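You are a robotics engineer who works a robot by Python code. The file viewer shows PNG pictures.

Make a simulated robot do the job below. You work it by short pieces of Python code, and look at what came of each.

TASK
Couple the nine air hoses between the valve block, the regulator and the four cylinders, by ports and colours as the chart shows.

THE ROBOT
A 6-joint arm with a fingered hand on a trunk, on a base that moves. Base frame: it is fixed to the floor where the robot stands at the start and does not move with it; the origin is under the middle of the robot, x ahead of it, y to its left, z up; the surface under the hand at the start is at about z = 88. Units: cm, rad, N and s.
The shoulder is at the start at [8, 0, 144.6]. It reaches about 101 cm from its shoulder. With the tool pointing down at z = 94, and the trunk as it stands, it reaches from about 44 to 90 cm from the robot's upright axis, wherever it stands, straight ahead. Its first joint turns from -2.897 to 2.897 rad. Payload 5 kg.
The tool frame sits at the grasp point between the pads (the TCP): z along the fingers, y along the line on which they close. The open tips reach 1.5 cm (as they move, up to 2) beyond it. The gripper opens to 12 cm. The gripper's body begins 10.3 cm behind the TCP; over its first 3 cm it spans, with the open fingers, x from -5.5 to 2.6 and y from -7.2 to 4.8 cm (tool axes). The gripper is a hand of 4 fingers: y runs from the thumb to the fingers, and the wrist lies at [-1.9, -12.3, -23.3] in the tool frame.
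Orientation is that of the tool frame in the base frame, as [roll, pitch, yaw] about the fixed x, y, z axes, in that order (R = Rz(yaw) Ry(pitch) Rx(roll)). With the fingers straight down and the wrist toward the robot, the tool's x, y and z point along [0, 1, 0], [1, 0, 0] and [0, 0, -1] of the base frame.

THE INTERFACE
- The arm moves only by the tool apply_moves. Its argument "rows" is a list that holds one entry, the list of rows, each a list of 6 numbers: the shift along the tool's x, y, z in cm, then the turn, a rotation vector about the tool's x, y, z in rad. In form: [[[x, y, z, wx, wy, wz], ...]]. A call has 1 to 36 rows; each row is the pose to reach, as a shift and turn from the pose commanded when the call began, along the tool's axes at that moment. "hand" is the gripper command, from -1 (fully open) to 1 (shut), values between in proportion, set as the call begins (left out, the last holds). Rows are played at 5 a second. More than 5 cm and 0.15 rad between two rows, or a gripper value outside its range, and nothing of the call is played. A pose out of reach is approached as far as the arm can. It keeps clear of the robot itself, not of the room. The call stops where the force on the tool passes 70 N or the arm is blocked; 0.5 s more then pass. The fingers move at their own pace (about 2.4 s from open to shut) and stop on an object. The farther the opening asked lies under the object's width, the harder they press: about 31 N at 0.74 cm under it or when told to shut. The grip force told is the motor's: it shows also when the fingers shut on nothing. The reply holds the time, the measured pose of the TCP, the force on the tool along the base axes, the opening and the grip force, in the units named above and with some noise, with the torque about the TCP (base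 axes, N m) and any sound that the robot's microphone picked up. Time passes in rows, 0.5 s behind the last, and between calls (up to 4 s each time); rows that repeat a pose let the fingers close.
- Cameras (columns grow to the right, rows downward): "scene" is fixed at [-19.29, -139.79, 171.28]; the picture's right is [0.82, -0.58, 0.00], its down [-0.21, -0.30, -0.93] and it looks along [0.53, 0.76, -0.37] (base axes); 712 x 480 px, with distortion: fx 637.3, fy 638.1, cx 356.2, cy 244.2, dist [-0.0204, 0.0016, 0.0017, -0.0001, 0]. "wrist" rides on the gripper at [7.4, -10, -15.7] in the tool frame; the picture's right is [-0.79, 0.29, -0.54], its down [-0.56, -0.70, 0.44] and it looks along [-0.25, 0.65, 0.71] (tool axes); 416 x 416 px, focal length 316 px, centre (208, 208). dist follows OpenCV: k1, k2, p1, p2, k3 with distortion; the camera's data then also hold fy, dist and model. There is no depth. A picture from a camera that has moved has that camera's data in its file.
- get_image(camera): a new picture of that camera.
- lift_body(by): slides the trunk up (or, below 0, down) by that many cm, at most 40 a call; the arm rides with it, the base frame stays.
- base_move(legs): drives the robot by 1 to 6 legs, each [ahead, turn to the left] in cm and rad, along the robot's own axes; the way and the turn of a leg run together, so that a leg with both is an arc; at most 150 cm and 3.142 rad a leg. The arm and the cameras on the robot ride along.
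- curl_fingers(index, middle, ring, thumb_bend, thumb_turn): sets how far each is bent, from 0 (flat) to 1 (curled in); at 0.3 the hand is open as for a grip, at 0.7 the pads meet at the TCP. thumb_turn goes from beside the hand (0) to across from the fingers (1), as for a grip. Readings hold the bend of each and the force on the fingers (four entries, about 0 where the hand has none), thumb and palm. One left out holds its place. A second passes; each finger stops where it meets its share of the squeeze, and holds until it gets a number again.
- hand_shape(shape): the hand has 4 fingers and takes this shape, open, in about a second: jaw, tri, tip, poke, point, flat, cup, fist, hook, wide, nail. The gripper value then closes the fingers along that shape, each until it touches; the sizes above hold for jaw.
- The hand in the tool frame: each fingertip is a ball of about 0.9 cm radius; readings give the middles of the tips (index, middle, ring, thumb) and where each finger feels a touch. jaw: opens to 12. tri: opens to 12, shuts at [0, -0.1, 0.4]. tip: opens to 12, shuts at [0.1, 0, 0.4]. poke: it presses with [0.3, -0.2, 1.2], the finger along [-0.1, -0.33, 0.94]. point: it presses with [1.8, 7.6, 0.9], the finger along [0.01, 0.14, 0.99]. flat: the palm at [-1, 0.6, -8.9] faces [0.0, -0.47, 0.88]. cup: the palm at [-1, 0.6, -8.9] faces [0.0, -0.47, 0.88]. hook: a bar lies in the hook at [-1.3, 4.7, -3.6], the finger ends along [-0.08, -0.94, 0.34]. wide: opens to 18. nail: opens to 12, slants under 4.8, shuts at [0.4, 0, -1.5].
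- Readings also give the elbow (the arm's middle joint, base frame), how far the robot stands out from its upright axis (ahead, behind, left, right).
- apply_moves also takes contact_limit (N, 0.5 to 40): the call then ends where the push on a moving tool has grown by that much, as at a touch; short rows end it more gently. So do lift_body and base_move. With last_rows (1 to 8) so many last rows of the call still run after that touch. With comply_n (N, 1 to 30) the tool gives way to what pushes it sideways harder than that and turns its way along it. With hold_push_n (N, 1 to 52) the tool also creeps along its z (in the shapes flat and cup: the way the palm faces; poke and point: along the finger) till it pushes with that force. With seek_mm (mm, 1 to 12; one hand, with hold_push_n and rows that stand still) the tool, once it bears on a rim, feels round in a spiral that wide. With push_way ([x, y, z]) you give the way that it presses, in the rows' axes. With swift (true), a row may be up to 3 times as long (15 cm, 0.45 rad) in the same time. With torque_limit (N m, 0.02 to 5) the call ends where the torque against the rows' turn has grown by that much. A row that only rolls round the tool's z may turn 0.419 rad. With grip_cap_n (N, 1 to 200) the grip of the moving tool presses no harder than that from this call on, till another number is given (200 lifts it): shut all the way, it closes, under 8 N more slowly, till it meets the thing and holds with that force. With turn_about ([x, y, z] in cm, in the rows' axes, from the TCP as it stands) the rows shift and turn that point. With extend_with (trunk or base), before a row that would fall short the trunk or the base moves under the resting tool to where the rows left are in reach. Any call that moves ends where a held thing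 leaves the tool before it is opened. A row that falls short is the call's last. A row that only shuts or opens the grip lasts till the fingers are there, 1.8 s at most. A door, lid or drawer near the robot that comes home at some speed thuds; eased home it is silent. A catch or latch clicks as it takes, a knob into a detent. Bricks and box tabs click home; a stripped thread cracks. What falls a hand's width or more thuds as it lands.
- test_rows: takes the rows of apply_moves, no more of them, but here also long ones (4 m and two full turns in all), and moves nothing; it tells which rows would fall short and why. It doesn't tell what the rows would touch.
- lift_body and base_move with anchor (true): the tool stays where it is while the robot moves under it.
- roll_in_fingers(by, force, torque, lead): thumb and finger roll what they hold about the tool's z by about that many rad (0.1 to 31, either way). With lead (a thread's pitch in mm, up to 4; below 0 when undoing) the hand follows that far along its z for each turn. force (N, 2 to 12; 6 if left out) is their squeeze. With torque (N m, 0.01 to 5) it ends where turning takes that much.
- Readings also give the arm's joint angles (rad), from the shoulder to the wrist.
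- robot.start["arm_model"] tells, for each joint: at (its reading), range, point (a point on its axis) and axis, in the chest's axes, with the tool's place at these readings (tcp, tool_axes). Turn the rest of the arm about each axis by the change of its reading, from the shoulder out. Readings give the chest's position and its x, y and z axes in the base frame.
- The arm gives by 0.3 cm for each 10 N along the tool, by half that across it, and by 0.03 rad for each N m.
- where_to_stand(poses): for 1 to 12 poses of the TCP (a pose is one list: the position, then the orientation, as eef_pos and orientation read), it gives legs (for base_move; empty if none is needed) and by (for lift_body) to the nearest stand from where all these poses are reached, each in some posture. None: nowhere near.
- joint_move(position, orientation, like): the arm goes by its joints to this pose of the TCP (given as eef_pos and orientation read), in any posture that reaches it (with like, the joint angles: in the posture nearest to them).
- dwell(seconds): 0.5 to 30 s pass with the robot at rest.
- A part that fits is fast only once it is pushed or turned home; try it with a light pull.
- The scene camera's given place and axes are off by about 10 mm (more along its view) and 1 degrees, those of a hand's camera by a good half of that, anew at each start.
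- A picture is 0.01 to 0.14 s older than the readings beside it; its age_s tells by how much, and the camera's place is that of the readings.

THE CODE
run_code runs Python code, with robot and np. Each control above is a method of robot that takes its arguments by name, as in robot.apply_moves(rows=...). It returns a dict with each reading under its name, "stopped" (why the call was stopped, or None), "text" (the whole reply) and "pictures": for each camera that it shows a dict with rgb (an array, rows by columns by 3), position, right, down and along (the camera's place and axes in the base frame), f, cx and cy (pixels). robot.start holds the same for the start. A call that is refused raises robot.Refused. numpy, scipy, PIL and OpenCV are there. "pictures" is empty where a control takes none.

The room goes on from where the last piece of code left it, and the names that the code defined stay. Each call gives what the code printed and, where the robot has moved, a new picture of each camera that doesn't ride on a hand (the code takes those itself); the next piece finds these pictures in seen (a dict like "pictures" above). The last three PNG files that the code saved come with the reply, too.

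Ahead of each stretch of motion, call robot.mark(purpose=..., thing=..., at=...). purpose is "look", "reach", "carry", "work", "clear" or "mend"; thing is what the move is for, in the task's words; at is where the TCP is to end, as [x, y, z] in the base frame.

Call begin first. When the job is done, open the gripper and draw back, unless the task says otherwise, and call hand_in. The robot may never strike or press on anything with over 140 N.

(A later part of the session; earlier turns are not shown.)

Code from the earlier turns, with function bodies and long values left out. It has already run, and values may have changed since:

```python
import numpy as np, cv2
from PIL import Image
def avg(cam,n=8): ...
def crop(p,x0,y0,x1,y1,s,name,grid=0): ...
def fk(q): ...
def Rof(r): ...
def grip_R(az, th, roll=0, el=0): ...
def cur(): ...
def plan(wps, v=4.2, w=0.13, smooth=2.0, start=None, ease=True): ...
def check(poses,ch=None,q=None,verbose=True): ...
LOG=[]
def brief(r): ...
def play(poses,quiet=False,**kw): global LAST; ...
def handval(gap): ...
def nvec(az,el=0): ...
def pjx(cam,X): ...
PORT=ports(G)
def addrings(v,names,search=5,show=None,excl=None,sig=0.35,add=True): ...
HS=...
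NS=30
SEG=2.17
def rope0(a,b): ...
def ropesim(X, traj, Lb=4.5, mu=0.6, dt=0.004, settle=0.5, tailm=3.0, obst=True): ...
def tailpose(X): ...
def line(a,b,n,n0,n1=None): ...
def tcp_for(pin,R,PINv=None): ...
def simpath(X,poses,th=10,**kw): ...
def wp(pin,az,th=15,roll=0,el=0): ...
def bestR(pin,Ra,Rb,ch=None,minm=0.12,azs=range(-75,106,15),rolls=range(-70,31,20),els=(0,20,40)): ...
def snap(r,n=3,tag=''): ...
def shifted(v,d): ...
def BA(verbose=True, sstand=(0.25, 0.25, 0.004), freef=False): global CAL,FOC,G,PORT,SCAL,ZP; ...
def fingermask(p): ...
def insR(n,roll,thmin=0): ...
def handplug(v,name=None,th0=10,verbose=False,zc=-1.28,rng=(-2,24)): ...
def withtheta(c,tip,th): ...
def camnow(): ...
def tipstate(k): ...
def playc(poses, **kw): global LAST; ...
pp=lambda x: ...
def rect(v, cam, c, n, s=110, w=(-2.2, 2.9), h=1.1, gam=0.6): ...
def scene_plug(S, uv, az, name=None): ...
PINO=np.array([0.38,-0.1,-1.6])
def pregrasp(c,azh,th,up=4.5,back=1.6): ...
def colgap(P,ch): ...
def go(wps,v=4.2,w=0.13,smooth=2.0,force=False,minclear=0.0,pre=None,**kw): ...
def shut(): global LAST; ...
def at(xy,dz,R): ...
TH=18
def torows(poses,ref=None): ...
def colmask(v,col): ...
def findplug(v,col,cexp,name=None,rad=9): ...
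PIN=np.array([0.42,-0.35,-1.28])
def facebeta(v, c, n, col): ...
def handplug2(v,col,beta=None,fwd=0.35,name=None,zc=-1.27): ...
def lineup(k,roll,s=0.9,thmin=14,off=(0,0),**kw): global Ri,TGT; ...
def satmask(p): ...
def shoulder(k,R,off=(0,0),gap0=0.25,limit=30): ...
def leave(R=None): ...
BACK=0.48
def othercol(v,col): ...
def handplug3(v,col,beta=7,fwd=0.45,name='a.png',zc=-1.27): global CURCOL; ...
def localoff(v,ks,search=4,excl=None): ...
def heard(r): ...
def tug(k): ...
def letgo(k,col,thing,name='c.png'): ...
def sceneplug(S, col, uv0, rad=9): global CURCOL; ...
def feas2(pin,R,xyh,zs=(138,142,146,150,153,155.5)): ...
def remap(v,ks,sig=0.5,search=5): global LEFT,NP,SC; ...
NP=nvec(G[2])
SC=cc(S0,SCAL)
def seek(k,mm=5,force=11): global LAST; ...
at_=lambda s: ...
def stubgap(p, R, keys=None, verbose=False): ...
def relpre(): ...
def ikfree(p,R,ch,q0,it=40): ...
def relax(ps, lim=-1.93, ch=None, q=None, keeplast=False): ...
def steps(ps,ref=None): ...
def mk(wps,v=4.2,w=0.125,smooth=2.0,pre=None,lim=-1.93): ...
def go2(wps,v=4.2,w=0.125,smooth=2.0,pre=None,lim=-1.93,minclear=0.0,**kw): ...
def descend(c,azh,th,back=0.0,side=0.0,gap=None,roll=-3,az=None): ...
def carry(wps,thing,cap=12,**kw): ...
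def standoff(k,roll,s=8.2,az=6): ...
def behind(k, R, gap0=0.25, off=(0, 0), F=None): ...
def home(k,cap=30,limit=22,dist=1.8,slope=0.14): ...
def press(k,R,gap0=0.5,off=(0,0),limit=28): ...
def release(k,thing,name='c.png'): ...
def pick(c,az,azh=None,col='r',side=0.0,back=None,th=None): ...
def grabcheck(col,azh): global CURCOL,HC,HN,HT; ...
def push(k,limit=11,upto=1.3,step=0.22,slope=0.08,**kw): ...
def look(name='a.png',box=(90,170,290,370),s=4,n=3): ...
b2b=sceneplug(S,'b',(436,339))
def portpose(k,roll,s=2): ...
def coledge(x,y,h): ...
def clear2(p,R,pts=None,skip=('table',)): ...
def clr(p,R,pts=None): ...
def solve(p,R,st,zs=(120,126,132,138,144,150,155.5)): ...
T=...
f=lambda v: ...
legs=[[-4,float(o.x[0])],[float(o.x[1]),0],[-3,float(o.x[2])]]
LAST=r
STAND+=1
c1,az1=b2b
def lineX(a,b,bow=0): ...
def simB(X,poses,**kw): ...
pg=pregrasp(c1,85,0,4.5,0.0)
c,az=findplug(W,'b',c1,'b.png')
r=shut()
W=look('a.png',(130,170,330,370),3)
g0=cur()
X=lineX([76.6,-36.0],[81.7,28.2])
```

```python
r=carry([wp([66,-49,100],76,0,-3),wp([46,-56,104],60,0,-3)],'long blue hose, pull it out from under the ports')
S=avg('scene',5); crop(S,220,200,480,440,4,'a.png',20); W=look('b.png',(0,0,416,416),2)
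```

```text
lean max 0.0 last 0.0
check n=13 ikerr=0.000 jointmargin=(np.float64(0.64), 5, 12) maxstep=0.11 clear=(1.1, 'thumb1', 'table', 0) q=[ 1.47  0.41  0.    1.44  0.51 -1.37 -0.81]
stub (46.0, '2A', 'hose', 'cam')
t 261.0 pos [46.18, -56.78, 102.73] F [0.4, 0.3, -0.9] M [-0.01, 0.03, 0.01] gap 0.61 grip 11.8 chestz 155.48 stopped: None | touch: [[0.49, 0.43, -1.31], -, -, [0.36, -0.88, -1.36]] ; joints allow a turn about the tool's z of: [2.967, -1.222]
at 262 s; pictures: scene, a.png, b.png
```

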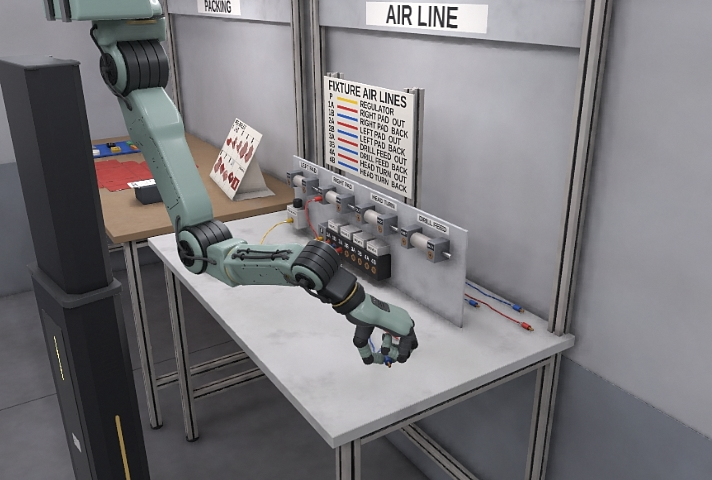

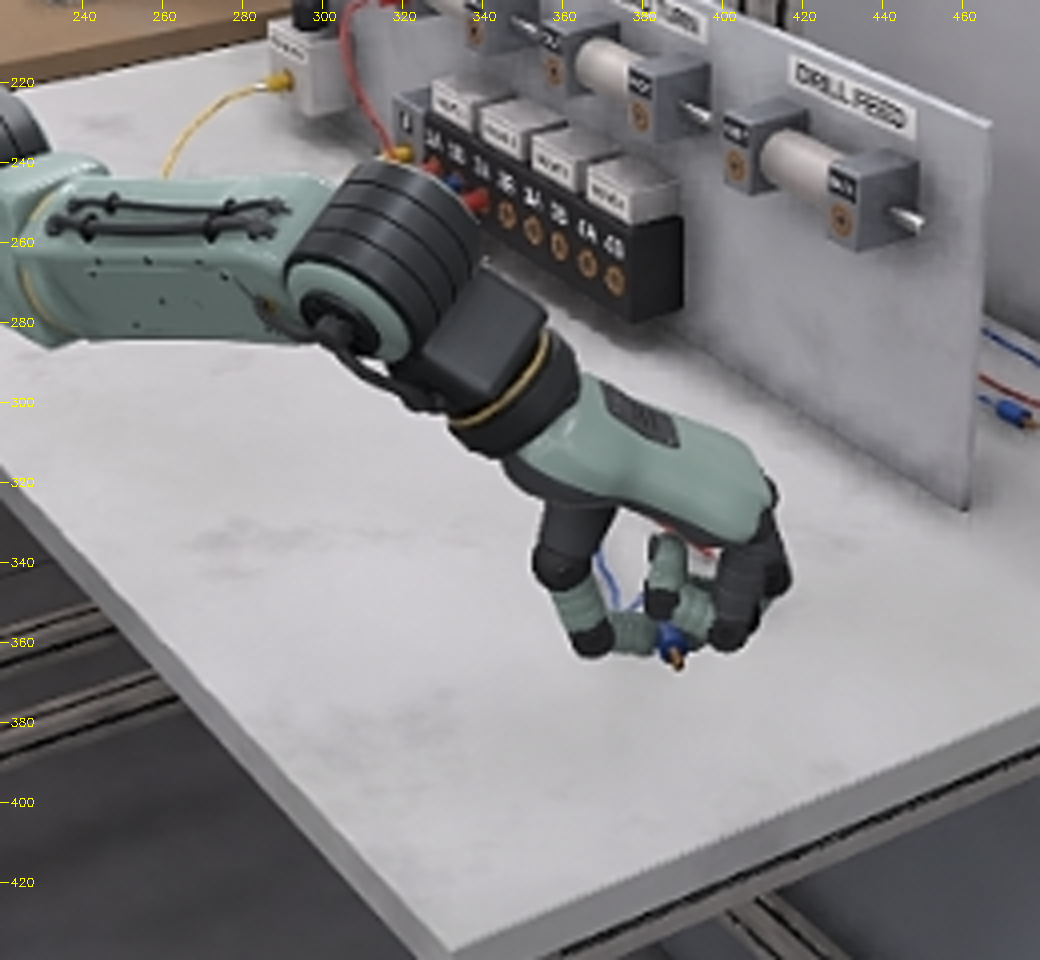

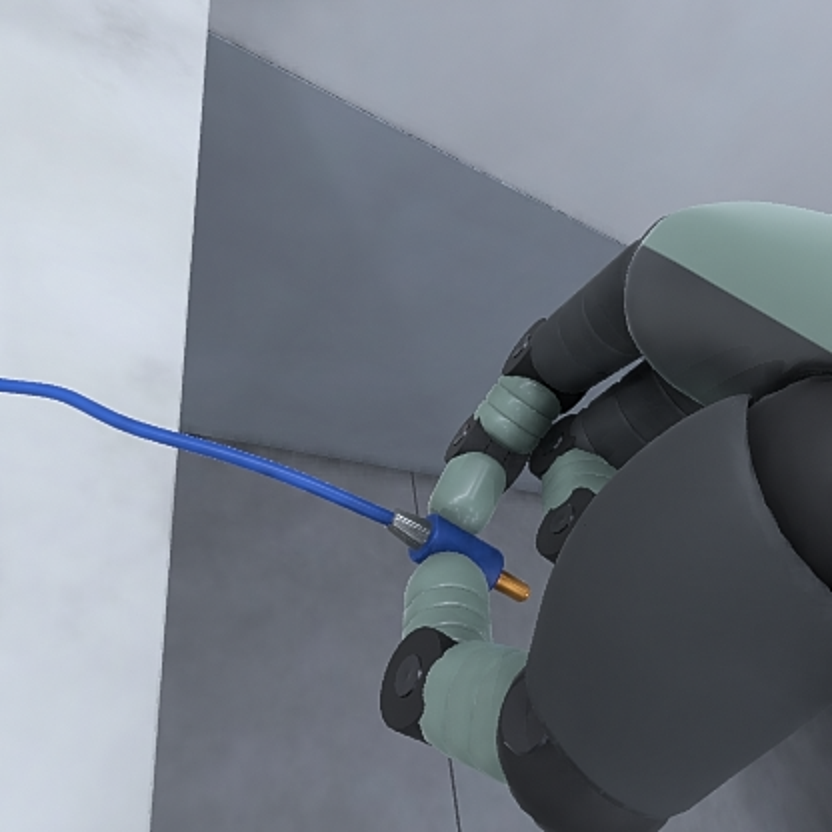

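```python
def setdown(pin,azh,th,thing,via=(),gap=2.6,roll=-3):
    R=grip_R(azh,th,roll); tg=np.array([pin[0],pin[1],88.98])-R@PINO
    robot.mark(purpose="carry",thing=thing,at=list(tg))
    ps,ok,worst=mk(list(via)+[(tg+[0,0,1.0],R)]); assert ok; r=play(ps)
    r=play([(tg+[0,0,dz],R) for dz in(0.6,0.3,0.0,-0.3)],contact_limit=2.5)
    p,R=cur(); robot.mark(purpose="clear",thing=thing,at=list(p+[0,0,4]))
    r=play(relax([(p,R),(p+[0,0,0.1],R),(p+[0,0,0.6],R),(p+[0,0,2],R),(p+[0,0,4],R)]),hand=handval(gap)); return r
r=setdown([44,-47],62,0,'long blue hose',via=[wp([44,-49,95],62,0,-3)])
W=look('b.png',(0,0,416,416),2); S=avg('scene',5); crop(S,220,200,480,440,4,'a.png',20)
```

```text
lean max 0.0 last 0.0
check n=6 ikerr=0.000 jointmargin=(np.float64(0.66), 5, 0) maxstep=0.07 clear=(1.5, 'thumb1', 'table', 5) q=[ 1.48  0.17  0.    1.37  0.58 -1.12 -1.03]
stub (62.1, '2A', 'hose', 'cam')
t 263.1 pos [43.85, -47.44, 88.2] F [-0.4, -0.6, -0.2] M [0.01, 0.04, -0.02] gap 0.61 grip 12.4 chestz 155.48 stopped: None | touch: [[0.6, 0.37, -1.29], -, -, [0.37, -0.82, -1.4]] ; joints allow a turn about the tool's z of: [3.142, -1.396]
t 264.6 pos [43.94, -47.29, 87.46] F [0.2, -1.4, 2.1] M [0.0, 0.0, 0.02] gap 0.63 grip 12.1 chestz 155.48 stopped: stopped in row 4: the force on the tool changed by as much as was asked; the commanded pose now lies on the row's line, as far along as the tool got | touch: [[0.64, 0.47, -1.27], -, -, [0.52, -0.91, -1.51]] ; joints allow a turn about the tool's z of: [2.967, -1.396] ; stopped in row 4: the force on the tool changed by as much as was asked; the commanded pose now lies on the row's line, as far along as the tool got
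lean max 0.0 last 0.0
t 267.9 pos [44.08, -47.38, 91.37] F [0.5, 0.0, -0.2] M [0.01, -0.01, 0.02] gap 2.87 grip 0.1 chestz 155.48 stopped: None | joints allow a turn about the tool's z of: [3.491, -1.745]
at 268 s; pictures: scene, b.png, a.png
```

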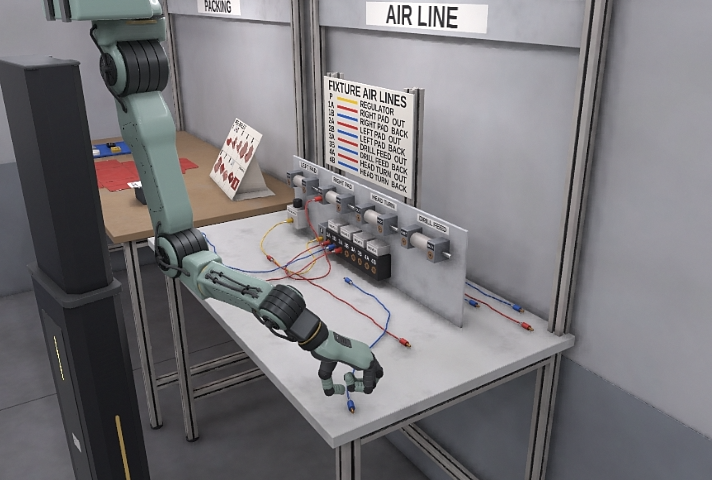

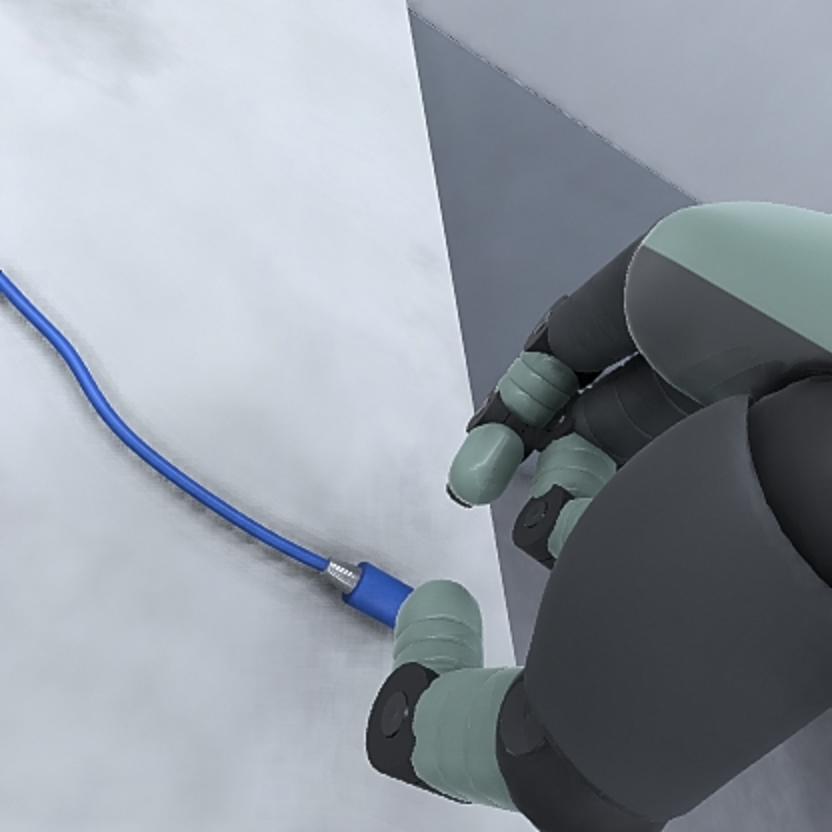

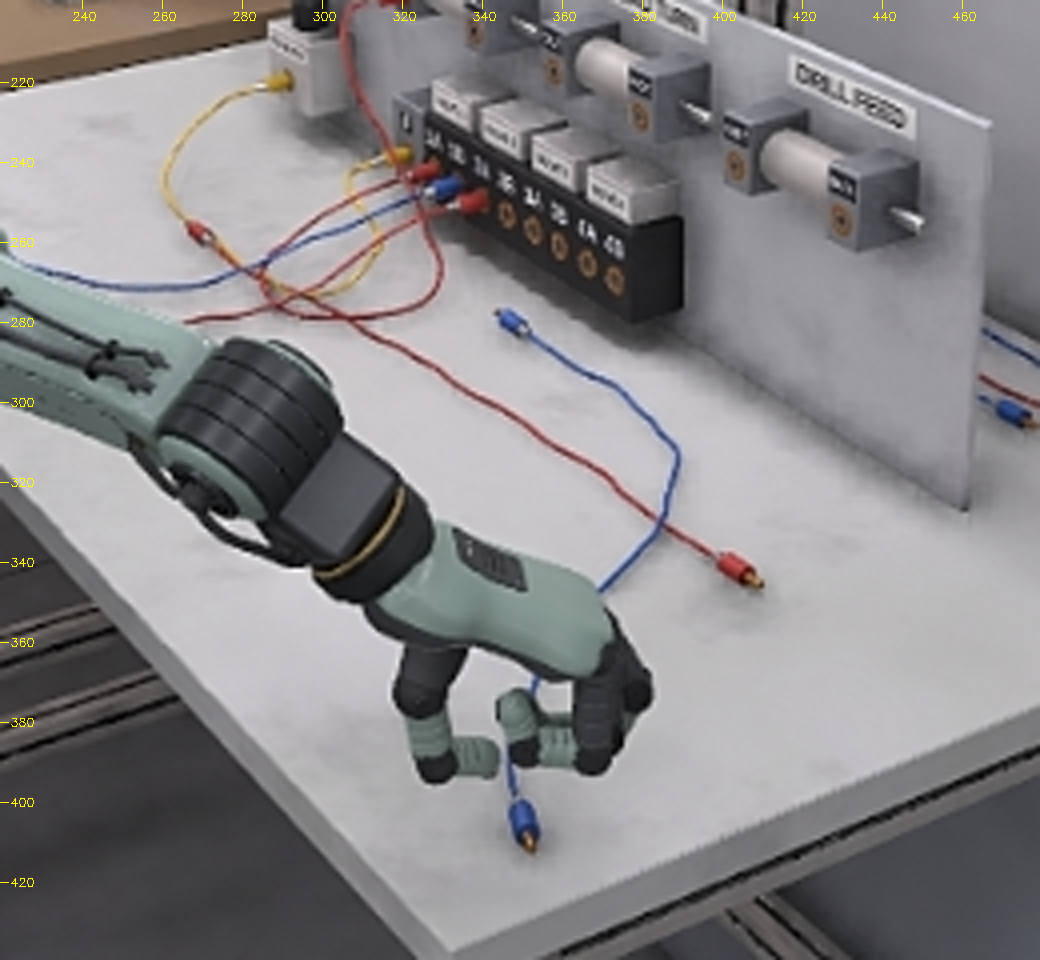

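```python
c1,az1=sceneplug(S,'b',(347,280))
if az1<0: az1+=180
for a in (az1,az1-10):
    R=grip_R(a,TH,-3); p=c1-BACK*nvec(np.radians(a))-R@PINO; print(a,clr(p,R),stubgap(p,R))
azh=az1-8; pg=pregrasp(c1,azh,TH,4.5,1.5); print(clr(*pg))
if clr(*pg)[0]>1.0:
    robot.mark(purpose="reach",thing="long blue hose, far plug",at=[c1[0],c1[1],87.5])
    r=go2([wp([55,-32,98],68,8,-3),wp([72,-7,98],azh,16,-3),pg],hand=handval(2.6))
    W=snap(r,3,'b2a'); CURCOL='b'; c,az=findplug(W,'b',c1,'b.png'); print(c,az); Image.fromarray(np.clip(W['rgb'],0,255).astype(np.uint8)).resize((832,832),Image.BICUBIC).save('a.png')
    addrings(W,['2B','3A','3B','4A'],search=9,show='c.png',add=False)
```

```text
scene plug [78.02  3.72] az -115 cost 4.1
65.2675792677602 (0.7, 'index1', 'valve') [(10.2, '2A', 'hose', 'thumb1'), (11.6, '2A', 'plug', 'thumb1'), (14.1, '1B', 'hose', 'thumb1')]
55.2675792677602 (1.2, 'index1', 'valve') [(9.6, '2A', 'hose', 'thumb1'), (11.0, '2A', 'plug', 'thumb1'), (13.4, '1B', 'hose', 'thumb1')]
(2.5, 'index1', 'valve')
lean max 0.0 last 0.0
check n=16 ikerr=0.000 jointmargin=(np.float64(0.66), 3, 8) maxstep=0.16 clear=(2.5, 'index1', 'valve', 15) q=[ 0.11  0.    0.    1.61 -0.19 -0.88  0.74]
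stub (11.8, '2A', 'hose', 'thumb1')
t 271.6 pos [76.58, 1.4, 92.13] F [0.2, 0.1, 0.3] M [0.02, 0.01, -0.02] gap 2.87 grip 0.1 chestz 155.48 stopped: None | joints allow a turn about the tool's z of: [2.443, -3.316]
plug [78.23  3.84 88.84] az 88.7 err 0.088
[78.23  3.84 88.84] 88.70322794762873
2B [  7.6  174.85] d [-0.58  0.55] amp [1.11] e 0.186 1.0
3A [ 85.03 177.5 ] d [-2.41  0.24] amp [1.13] e 0.209 1.0
3B [147.74 179.7 ] d [-2.43  0.08] amp [1.14] e 0.201 1.0
4A [207.01 181.81] d [-2.56 -0.03] amp [1.17] e 0.223 1.0
at 272 s; pictures: scene, b.png, a.png, c.png
```

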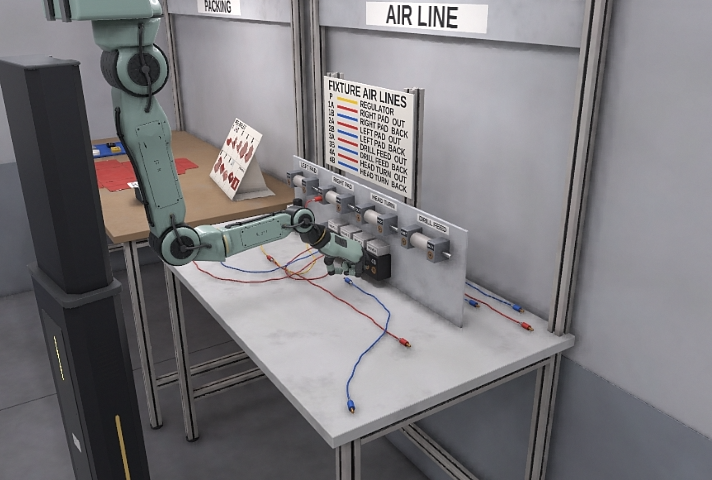

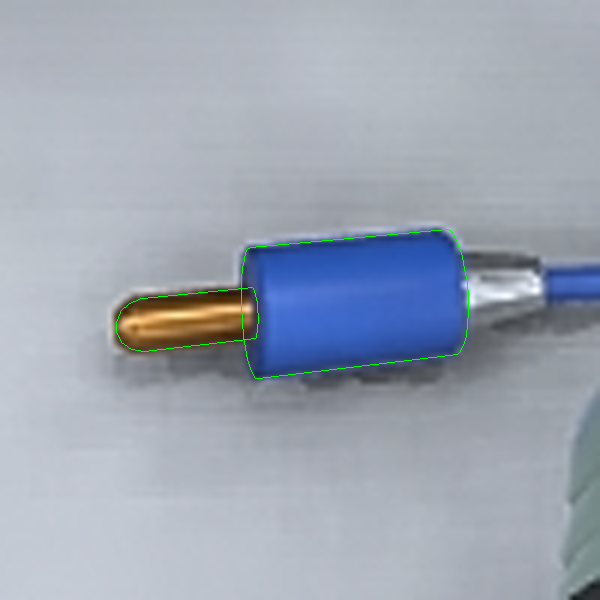

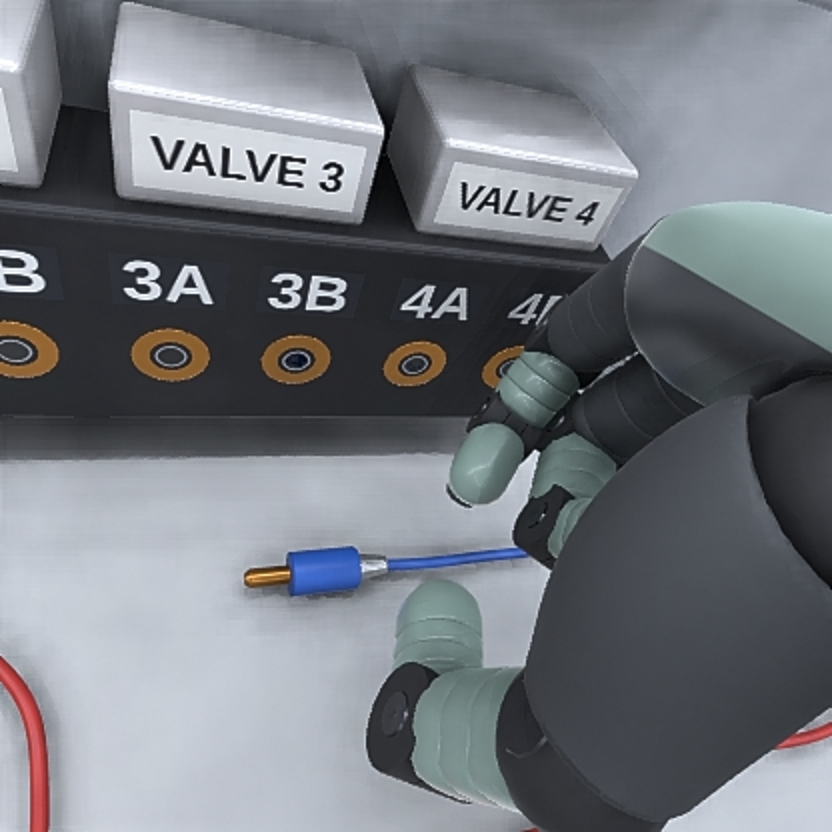

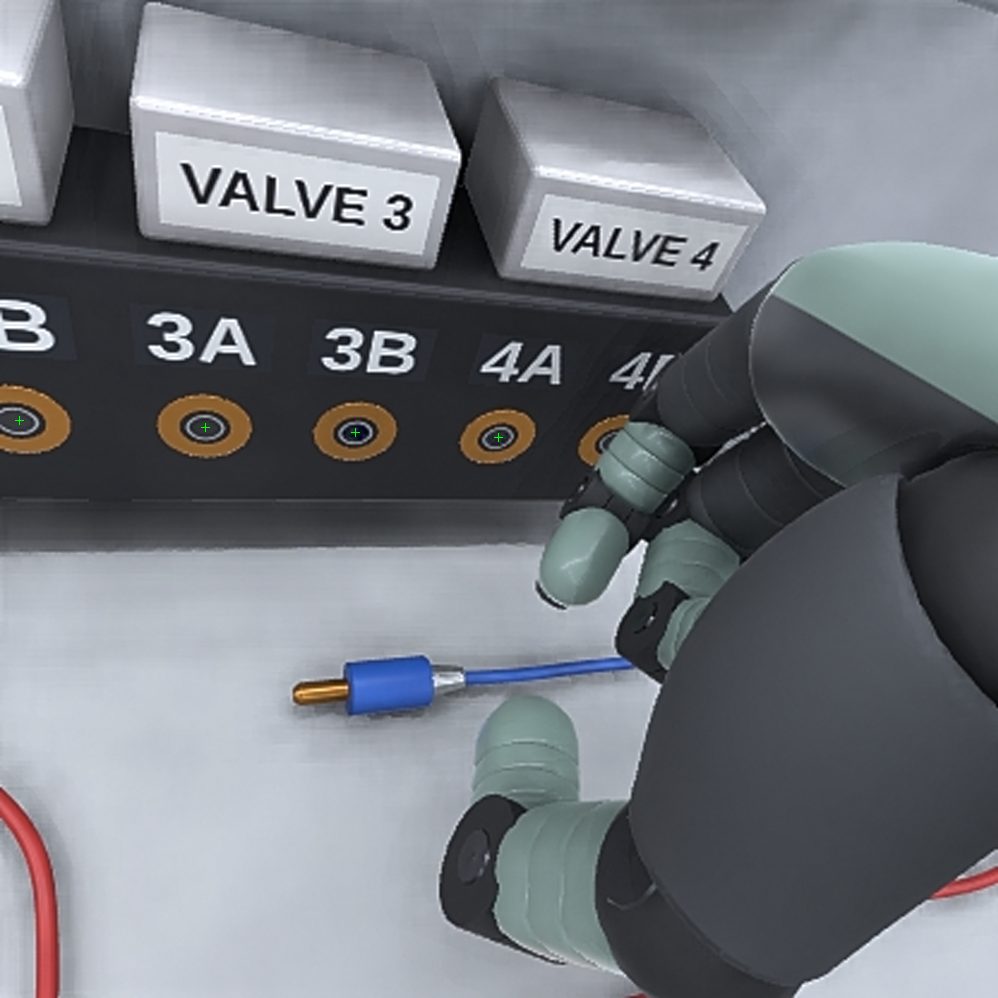

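```python
def overlay(S,p,R,name,half=45,s=10,pts=None,sph=True):
    u,v=pjx(SC,p+R@[0,0,-5.])[0].astype(int); x0,y0=u-half,v-half
    im=cv2.resize(np.clip(S['rgb'][y0:v+half,x0:u+half]*1.35,0,255).astype(np.uint8),None,fx=s,fy=s,interpolation=cv2.INTER_CUBIC); f=lambda X:tuple(((pjx(SC,X)[0]-[x0,y0]+0.5)*s).astype(int).tolist())
    if sph:
        for c,r_,n in HS:
            X=p+R@np.array(c); D=(X-SC['position'])@SC['along']; cv2.circle(im,f(X),int(r_*637/D*s),(0,255,0),1); cv2.putText(im,n,f(X),0,0.4,(255,255,0),1)
    for c in (pts if pts is not None else []): cv2.drawMarker(im,f(p+R@np.array(c)),(255,0,255),cv2.MARKER_CROSS,12,2)
    Image.fromarray(im).save(name)
l=LOG[-2]; overlay(S,np.array(l['eef_pos']),Rof(l),'a.png',pts=l['fingertips'])
S3=avg('scene',6); overlay(S3,*cur(),'b.png',pts=LAST['fingertips'])
print(LAST['fingertips'],LAST['bend'])
```

```text
[[0.41, 2.31, -1.51], [-1.17, -0.39, -5.62], [-3.25, -0.82, -6.58], [0.25, -2.43, -1.58]] [0.71, 0.93, 0.95, 0.48, 1.0]
at 272 s; pictures: a.png, b.png
```

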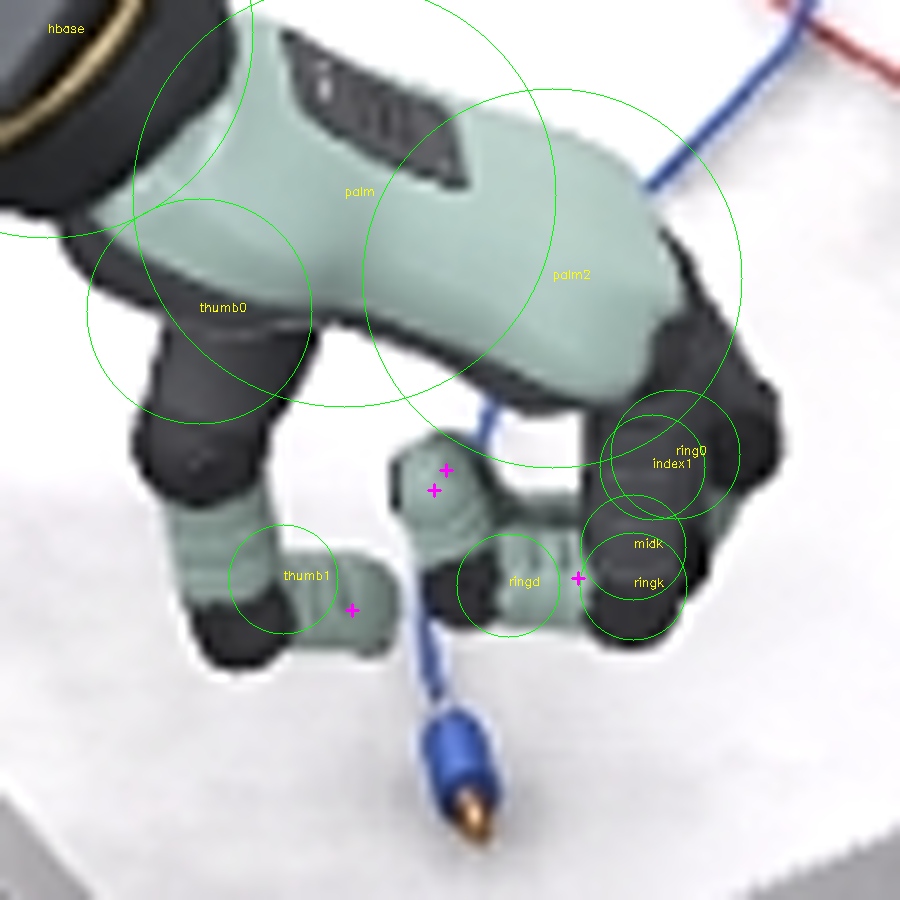

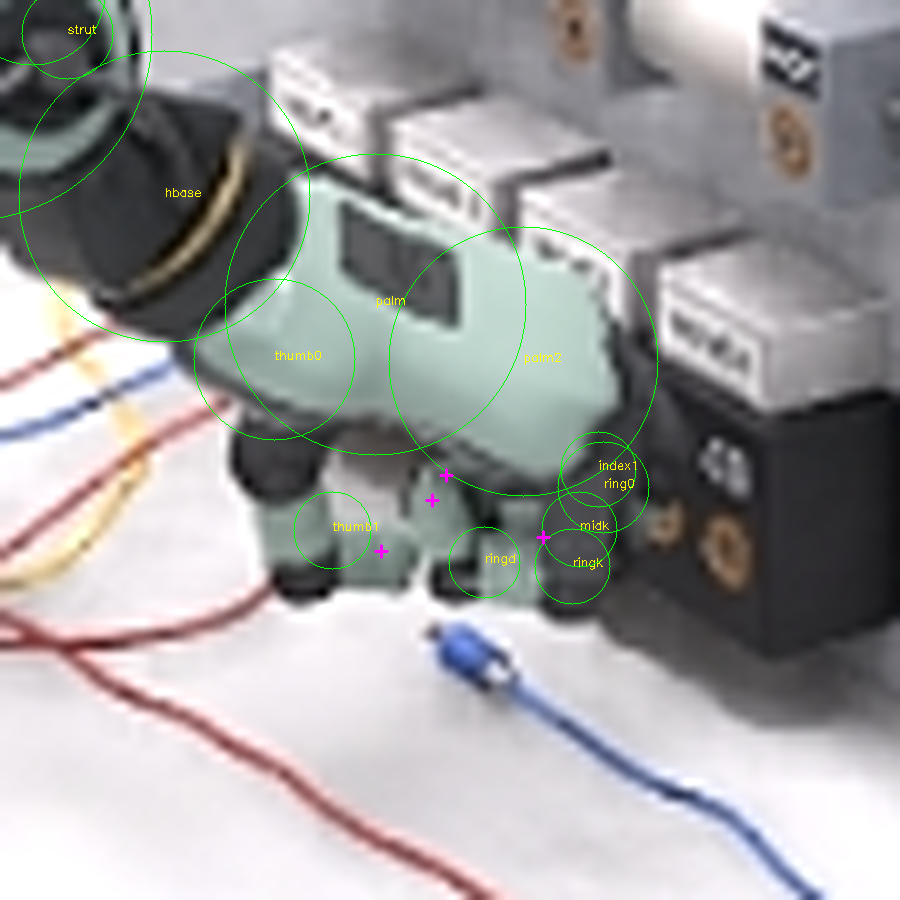

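```python
HS[:]=[h for h in HS if h[2] not in('index1','thumb1')]+[((0.9,5.5,-4.3),1.05,'indexP'),((0.6,4.2,-2.0),0.95,'indexD'),((0.3,-4.3,-1.8),1.0,'thumb1'),((0.3,-5.4,-5.2),1.3,'thumb2')]
HCc=np.array([x[0] for x in HS],float); HRr=np.array([x[1] for x in HS])
remap(W,['3A','3B','4A'],search=6)
c,az=findplug(W,'b',c1,None)
def gp(ix,iy,a,dz): 
    R=grip_R(a,TH,-3); pin=np.array([c[0]+ix,c[1]+iy,88.98+dz])-2.37*nvec(np.radians(a-90)); return (pin-R@PINO,R)
st=camnow(); ps=plan([gp(1.35,-2.2,41,1.8)],v=1.8,w=0.11,start=st,ease=False)+[gp(1.35,-2.2,41,0.9),gp(1.3,-2.2,41,0.35)]
ps+=plan([gp(0.2,-1.95,55,0.25),gp(-0.7,-1.45,71,0.25),gp(-1.1,-0.6,86,0.25)],v=1.0,w=0.11,start=ps[-1],smooth=1.0)
check(ps); print([clr(*x)[0] for x in ps],steps(ps,st))
robot.mark(purpose="reach",thing="long blue hose, far plug",at=list(ps[-1][0]))
r=playc(ps,contact_limit=4)
W=look('a.png',(90,130,330,370),3); CURCOL='b'; c2,az2=findplug(W,'b',c+[-2.5,0,0],'b.png'); tp,tR=camnow(); print('in tool',tR.T@(c2-tp),az2)
```

```text
3A [ 85.03 177.5 ] d [-2.41  0.24] amp [1.13] e 0.209 1.0
3B [147.74 179.7 ] d [-2.43  0.08] amp [1.14] e 0.201 1.0
4A [207.01 181.81] d [-2.56 -0.03] amp [1.17] e 0.223 1.0
map [ 83.1    5.3   -0.05 107.2   93.54] res [-0.6  -0.21  0.1  -0.07  0.89 -0.01]
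plug [78.24  3.85 88.84] az 88.7 err 0.088
check n=14 ikerr=0.000 jointmargin=(np.float64(0.99), 3, 0) maxstep=0.21 clear=(0.2, 'thumb1', 'table', 6) q=[ 0.25  0.04  0.    1.45  0.4  -0.83 -0.14]
[0.7, 0.5, 0.4, 0.4, 0.5, 0.6, 0.8, 1.0, 1.2, 1.4, 1.5, 1.6, 1.7, 1.7] (np.float64(1.2796513130522975), 0.10134473973948832)
t 275.9 pos [74.93, 3.63, 87.75] F [-0.4, -0.3, 0.6] M [0.02, 0.04, 0.01] gap 2.87 grip 0.1 chestz 155.48 stopped: None | joints allow a turn about the tool's z of: [2.618, -1.745]
plug [75.48  4.67 88.84] az 99.0 err 0.09
in tool [ 1.43  0.6  -0.69] 98.99983495912922
at 276 s; pictures: scene, a.png, b.png
```

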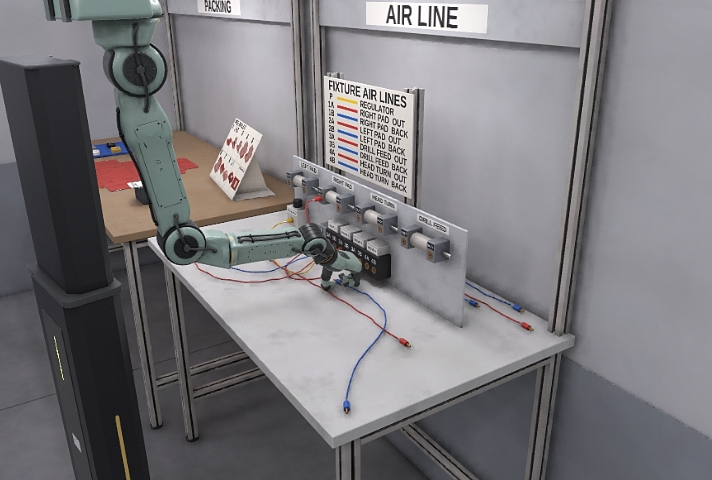

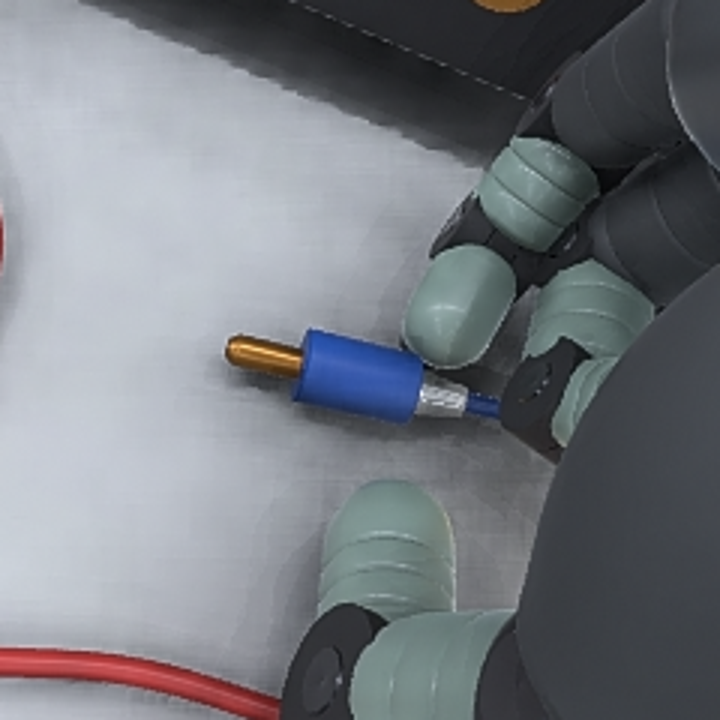

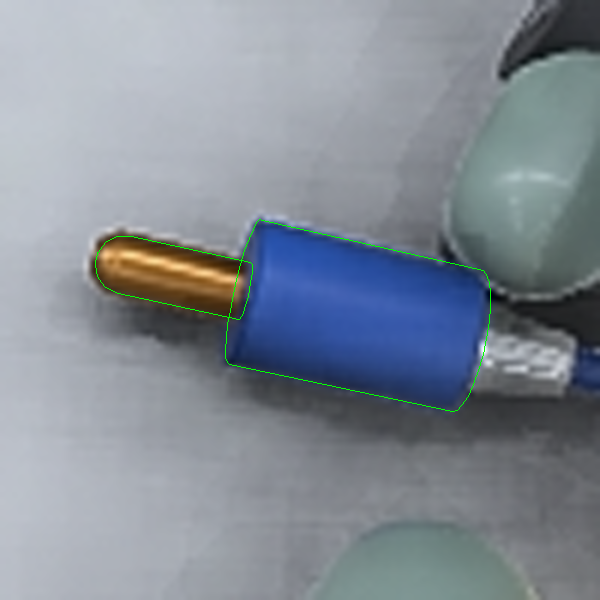

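```python
def settle(c,az,azh,th=None,back=None,side=0.0):
    th=TH if th is None else th; back=BACK if back is None else back
    R=grip_R(azh,th,-3); pin=np.array([c[0],c[1],88.98])-back*nvec(np.radians(az))+side*nvec(np.radians(azh+90)); tg=pin-R@PINO
    st=camnow(); ps=plan([(tg+[0,0,0.25],R)],v=0.6,w=0.08,start=st,ease=False)+[(tg+[0,0,dz],R) for dz in(0.05,-0.15,-0.35,-0.55)]
    check(ps); print(min(clr(*x) for x in ps)); return playc(ps,contact_limit=3)
r=settle(c2,az2,96,side=0.3)
W=look('a.png',(90,130,330,370),3); c3,az3=findplug(W,'b',c2,None); tp,tR=camnow(); a=tR.T@(c3-tp); print('in tool',a,az3)
if 0.65<a[0]<1.15: print(grabcheck('b',az3))
```

```text
check n=7 ikerr=0.000 jointmargin=(np.float64(1.1), 5, 2) maxstep=0.09 clear=(-0.6, 'thumb1', 'table', 6) q=[ 0.28  0.1   0.    1.35  0.56 -0.89 -0.4 ]
(1.3, 'indexP', 'valve')
t 277.6 pos [75.46, 4.36, 87.54] F [0.3, -0.1, 0.7] M [0.04, 0.06, 0.0] gap 2.87 grip 0.0 chestz 155.48 stopped: stopped in row 6: the force on the tool changed by as much as was asked; the commanded pose now lies on the row's line, as far along as the tool got | joints allow a turn about the tool's z of: [2.618, -1.396] ; stopped in row 6: the force on the tool changed by as much as was asked; the commanded pose now lies on the row's line, as far along as the tool got
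plug [75.84  4.76 88.84] az 99.4 err 0.116
in tool [ 0.81  0.67 -0.99] 99.37938429743993
t 280.2 pos [75.41, 4.44, 87.37] F [0.4, 0.8, 3.6] M [-0.02, 0.02, 0.0] gap 0.67 grip 5.5 chestz 155.48 stopped: None | mean force: [0.05, 0.06, 3.75] ; touch: [[0.39, 0.41, -1.37], -, -, [0.2, -0.99, -1.33]] ; joints allow a turn about the tool's z of: [2.618, -1.396]
[[0.47, 0.98, -1.45], [-1.16, -0.31, -6.74], [-3.35, -0.63, -7.57], [0.28, -1.75, -1.67]] [5.2, 0.0, 0.0, 0.0, 5.5, 0.0]
in hand: beta 3 centre [ 0.95 -0.38 -1.03] theta 20.8 yaw -4.5 tip [ 3.24 -0.57 -0.16] err 0.106
plug [74.8   4.85 88.84] az 102.0 err 0.113
table fit in tool [ 0.97 -0.45 -1.14] [ 0.95 -0.11  0.3 ]
True
at 280 s; pictures: scene, a.png, c.png
```

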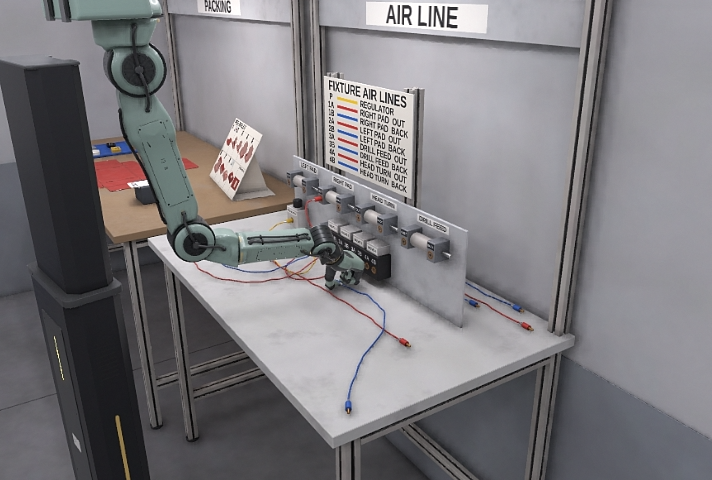

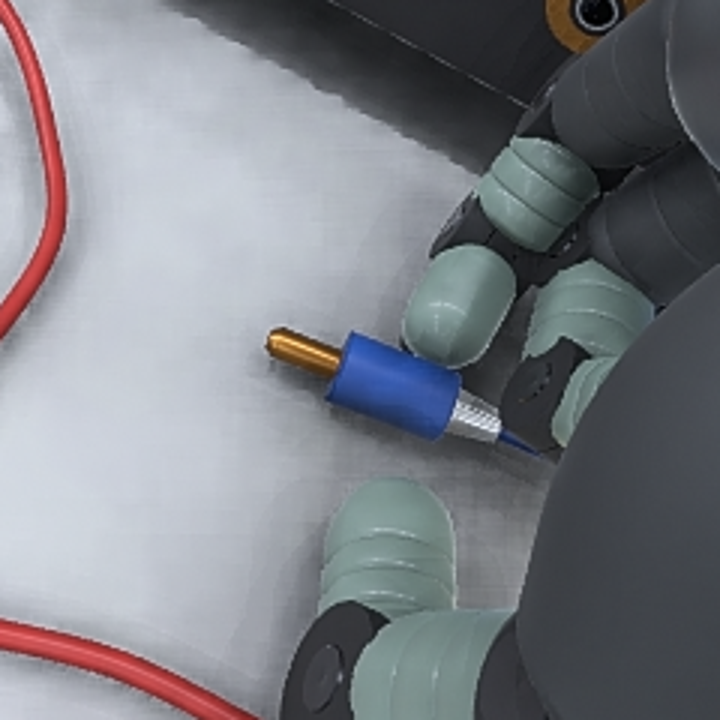

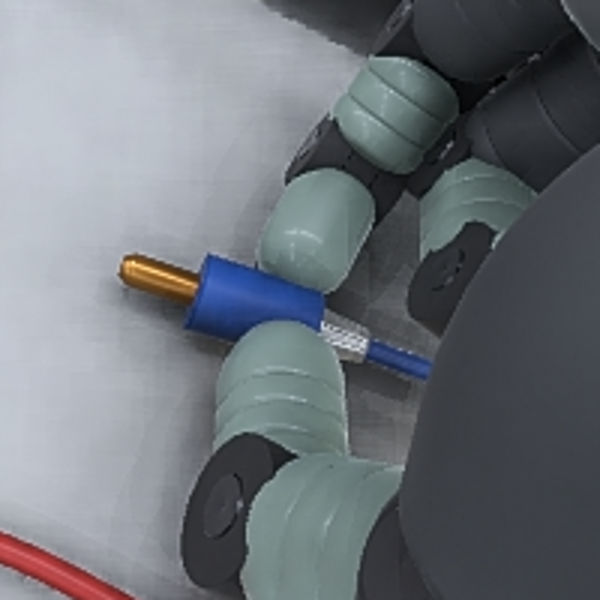

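```python
r=carry([wp([74,9,96],55,17,8),standoff('2B',30,az=3)],'blue hose to 2B')
W=snap(r,6,'2B_so'); HC,HN,HT=handplug3(W,'b',6,zc=-1.17); addrings(W,['2B','3A','3B'],show='b.png',add=False)
```

```text
lean max 0.0 last 0.0
check n=17 ikerr=0.000 jointmargin=(np.float64(0.45), 5, 16) maxstep=0.22 clear=(0.5, 'thumb1', 'table', 0) q=[-0.14  0.2   0.    1.54 -0.18 -1.55  1.91]
stub (3.8, '2A', 'hose', 'thumb1')
t 283.9 pos [75.03, 12.82, 93.29] F [0.1, -0.3, -0.1] M [0.02, -0.03, 0.01] gap 0.52 grip 12.2 chestz 155.48 stopped: None | touch: [[0.41, 0.4, -1.21], -, -, [0.49, -1.01, -1.2]] ; joints allow a turn about the tool's z of: [1.396, -4.363]
in hand: beta 6 centre [ 0.97 -0.39 -1.02] theta 17.7 yaw -5.3 tip [ 3.3  -0.62 -0.27] err 0.13
2B [ 91.05 200.72] d [ 0.83 -3.17] amp [0.83] e 0.157 1.0
3A [129.07 143.96] d [ 0.4  -2.58] amp [0.82] e 0.147 1.0
3B [161.5   95.43] d [ 0.14 -2.34] amp [0.81] e 0.155 1.0
at 284 s; pictures: scene, a.png, b.png
```

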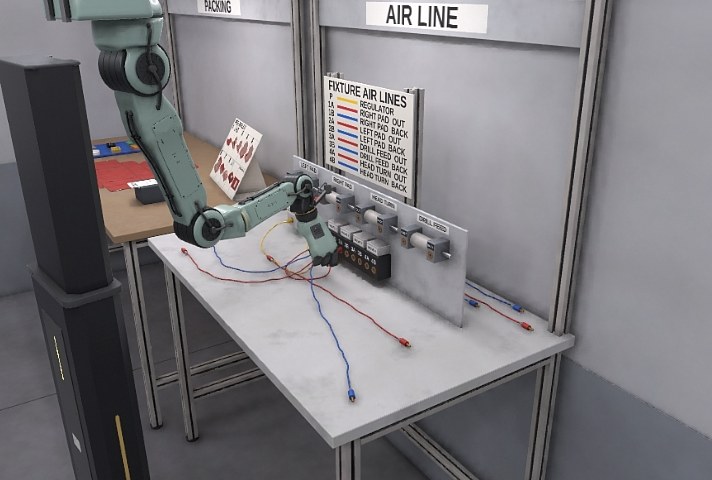

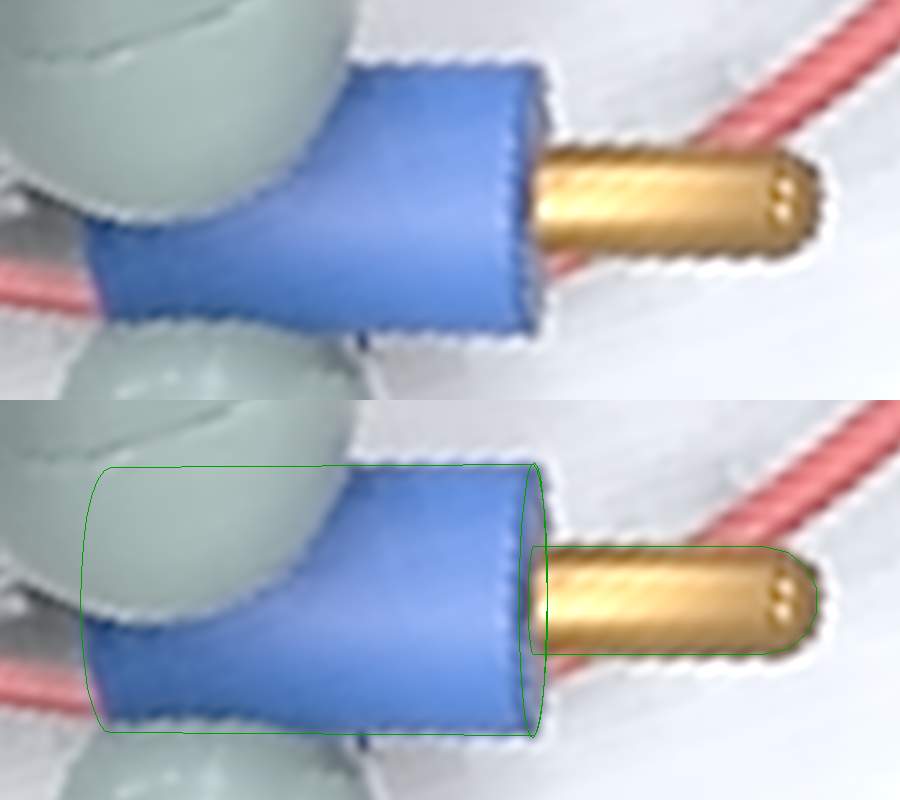

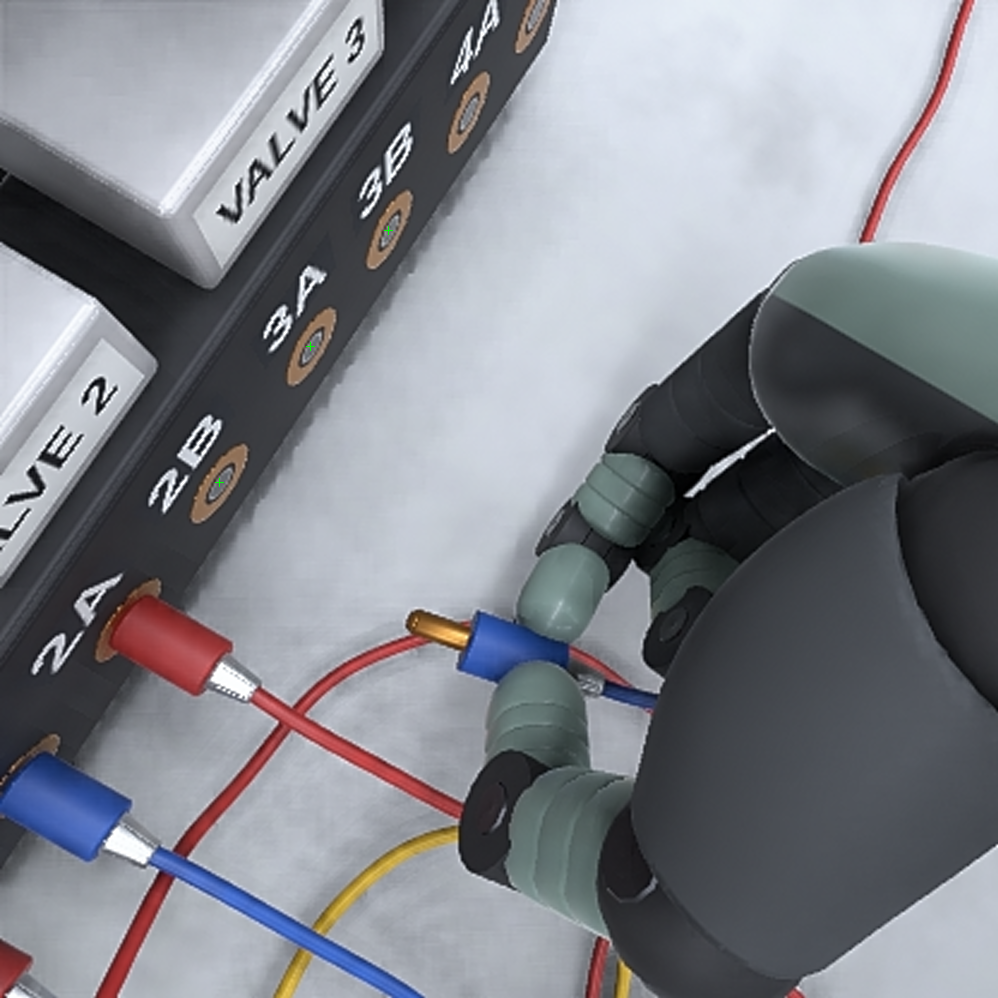

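```python
def plugin(k,col,beta,roll,W,ks,thing,bias=(0.02,0.04),zc=-1.17,doremap=True,thmin=14):
    global HC,HN,HT,OFFK
    HC,HN,HT=handplug3(W,col,beta,name=None,zc=zc)
    if doremap: remap(W,ks)
    off=localoff(W,ks[:2]); OFFK=off=(off[0]+bias[0],off[1]+bias[1])
    robot.mark(purpose="work",thing=thing,at=list(PORT[k]-1.5*NP+[0,0,-1]))
    d=lineup(k,roll,off=off,grip_cap_n=13,hand=1.0,thmin=thmin)
    r,d=push(k,limit=10,upto=1.2,grip_cap_n=15,hand=1.0); look('a.png')
    F=np.array(r['wrist_force']); side=np.linalg.norm(F-(F@NP)*NP)
    if d[0]<0.62: print('NOT IN'); return False
    r,d=home(k,limit=22,dist=1.7,slope=0.10)
    if heard(r): tug(k); return True
    return False
okp=plugin('2B','b',7,33,W,['2B','3A','3B'],'blue hose plug into 2B')
```

```text
in hand: beta 7 centre [ 0.97 -0.4  -1.02] theta 16.9 yaw -5.8 tip [ 3.31 -0.65 -0.31] err 0.13
2B [ 91.05 200.72] d [ 0.83 -3.17] amp [0.83] e 0.157 1.0
3A [129.07 143.96] d [ 0.4  -2.58] amp [0.82] e 0.147 1.0
3B [161.5   95.43] d [ 0.14 -2.34] amp [0.81] e 0.155 1.0
map [ 83.13   5.21  -0.04 107.1   93.42] res [-1.04  1.62 -0.49  1.01  0.1   0.52]
2B px [ 0.52 -0.8 ] amp [0.83] 0.15
3A px [ 0.27 -0.5 ] amp [0.82] 0.15
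local offset (in,left,up) -0.0 -0.04 0.01
check n=5 ikerr=0.000 jointmargin=(np.float64(0.46), 5, 0) maxstep=0.10 clear=(0.5, 'thumb1', 'valve', 4) q=[-0.1   0.39  0.    1.24 -0.15 -1.49  2.08]
t 285.2 pos [79.39, 12.73, 92.43] F [0.0, -0.6, 0.5] M [0.0, 0.03, 0.03] gap 0.45 grip 13.1 chestz 155.48 stopped: None | touch: [[0.56, 0.37, -1.23], -, -, [0.56, -0.91, -1.21]] ; joints allow a turn about the tool's z of: [1.222, -1.571]
2B tip-port (in, left, up) [-1.01 -0.08  0.26] dir [ 1. -0. -0.]
t 287.6 pos [81.28, 12.68, 92.19] F [-8.1, 0.5, 1.2] M [0.0, -0.11, 0.0] gap 0.49 grip 15.3 chestz 155.51 stopped: None | touch: [[0.39, 0.5, -1.23], -, -, [0.5, -0.89, -1.17]] ; joints allow a turn about the tool's z of: [1.396, -1.571]
2B tip-port (in, left, up) [0.88 0.04 0.12] dir [1. 0. 0.]
[15.2, 0.0, 0.1, 0.1, 15.6, 0.0] [0.66, 1.01, -1.4] [0.31, -1.67, -1.59]
t 289.3 pos [82.25, 12.67, 92.49] F [-18.5, 0.7, 3.4] M [0.0, -0.19, -0.1] gap 0.36 grip 30.7 chestz 155.46 stopped: None | touch: [[0.23, 0.46, -1.07], -, -, [0.23, -0.83, -1.09]] ; joints allow a turn about the tool's z of: [1.047, -1.571] ; heard: snap
2B tip-port (in, left, up) [1.92 0.12 0.36] dir [ 1. -0. -0.]
[29.6, 0.0, 0.0, 0.0, 28.0, 0.0] [0.55, 1.07, -1.34] [-0.07, -1.39, -1.71] SNAP
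t 290.5 pos [81.44, 12.71, 92.25] F [2.5, -3.0, -3.1] M [0.03, 0.23, -0.09] gap 0.29 grip 18.7 chestz 155.49 stopped: None | touch: [[1.62, 0.39, -0.73], -, -, [0.78, -0.94, -1.03]] ; joints allow a turn about the tool's z of: [1.396, -1.571]
2B tip-port (in, left, up) [1.08 0.14 0.1 ] dir [ 1.   -0.01 -0.01]
pull 2.6
at 291 s; pictures: scene, a.png
```

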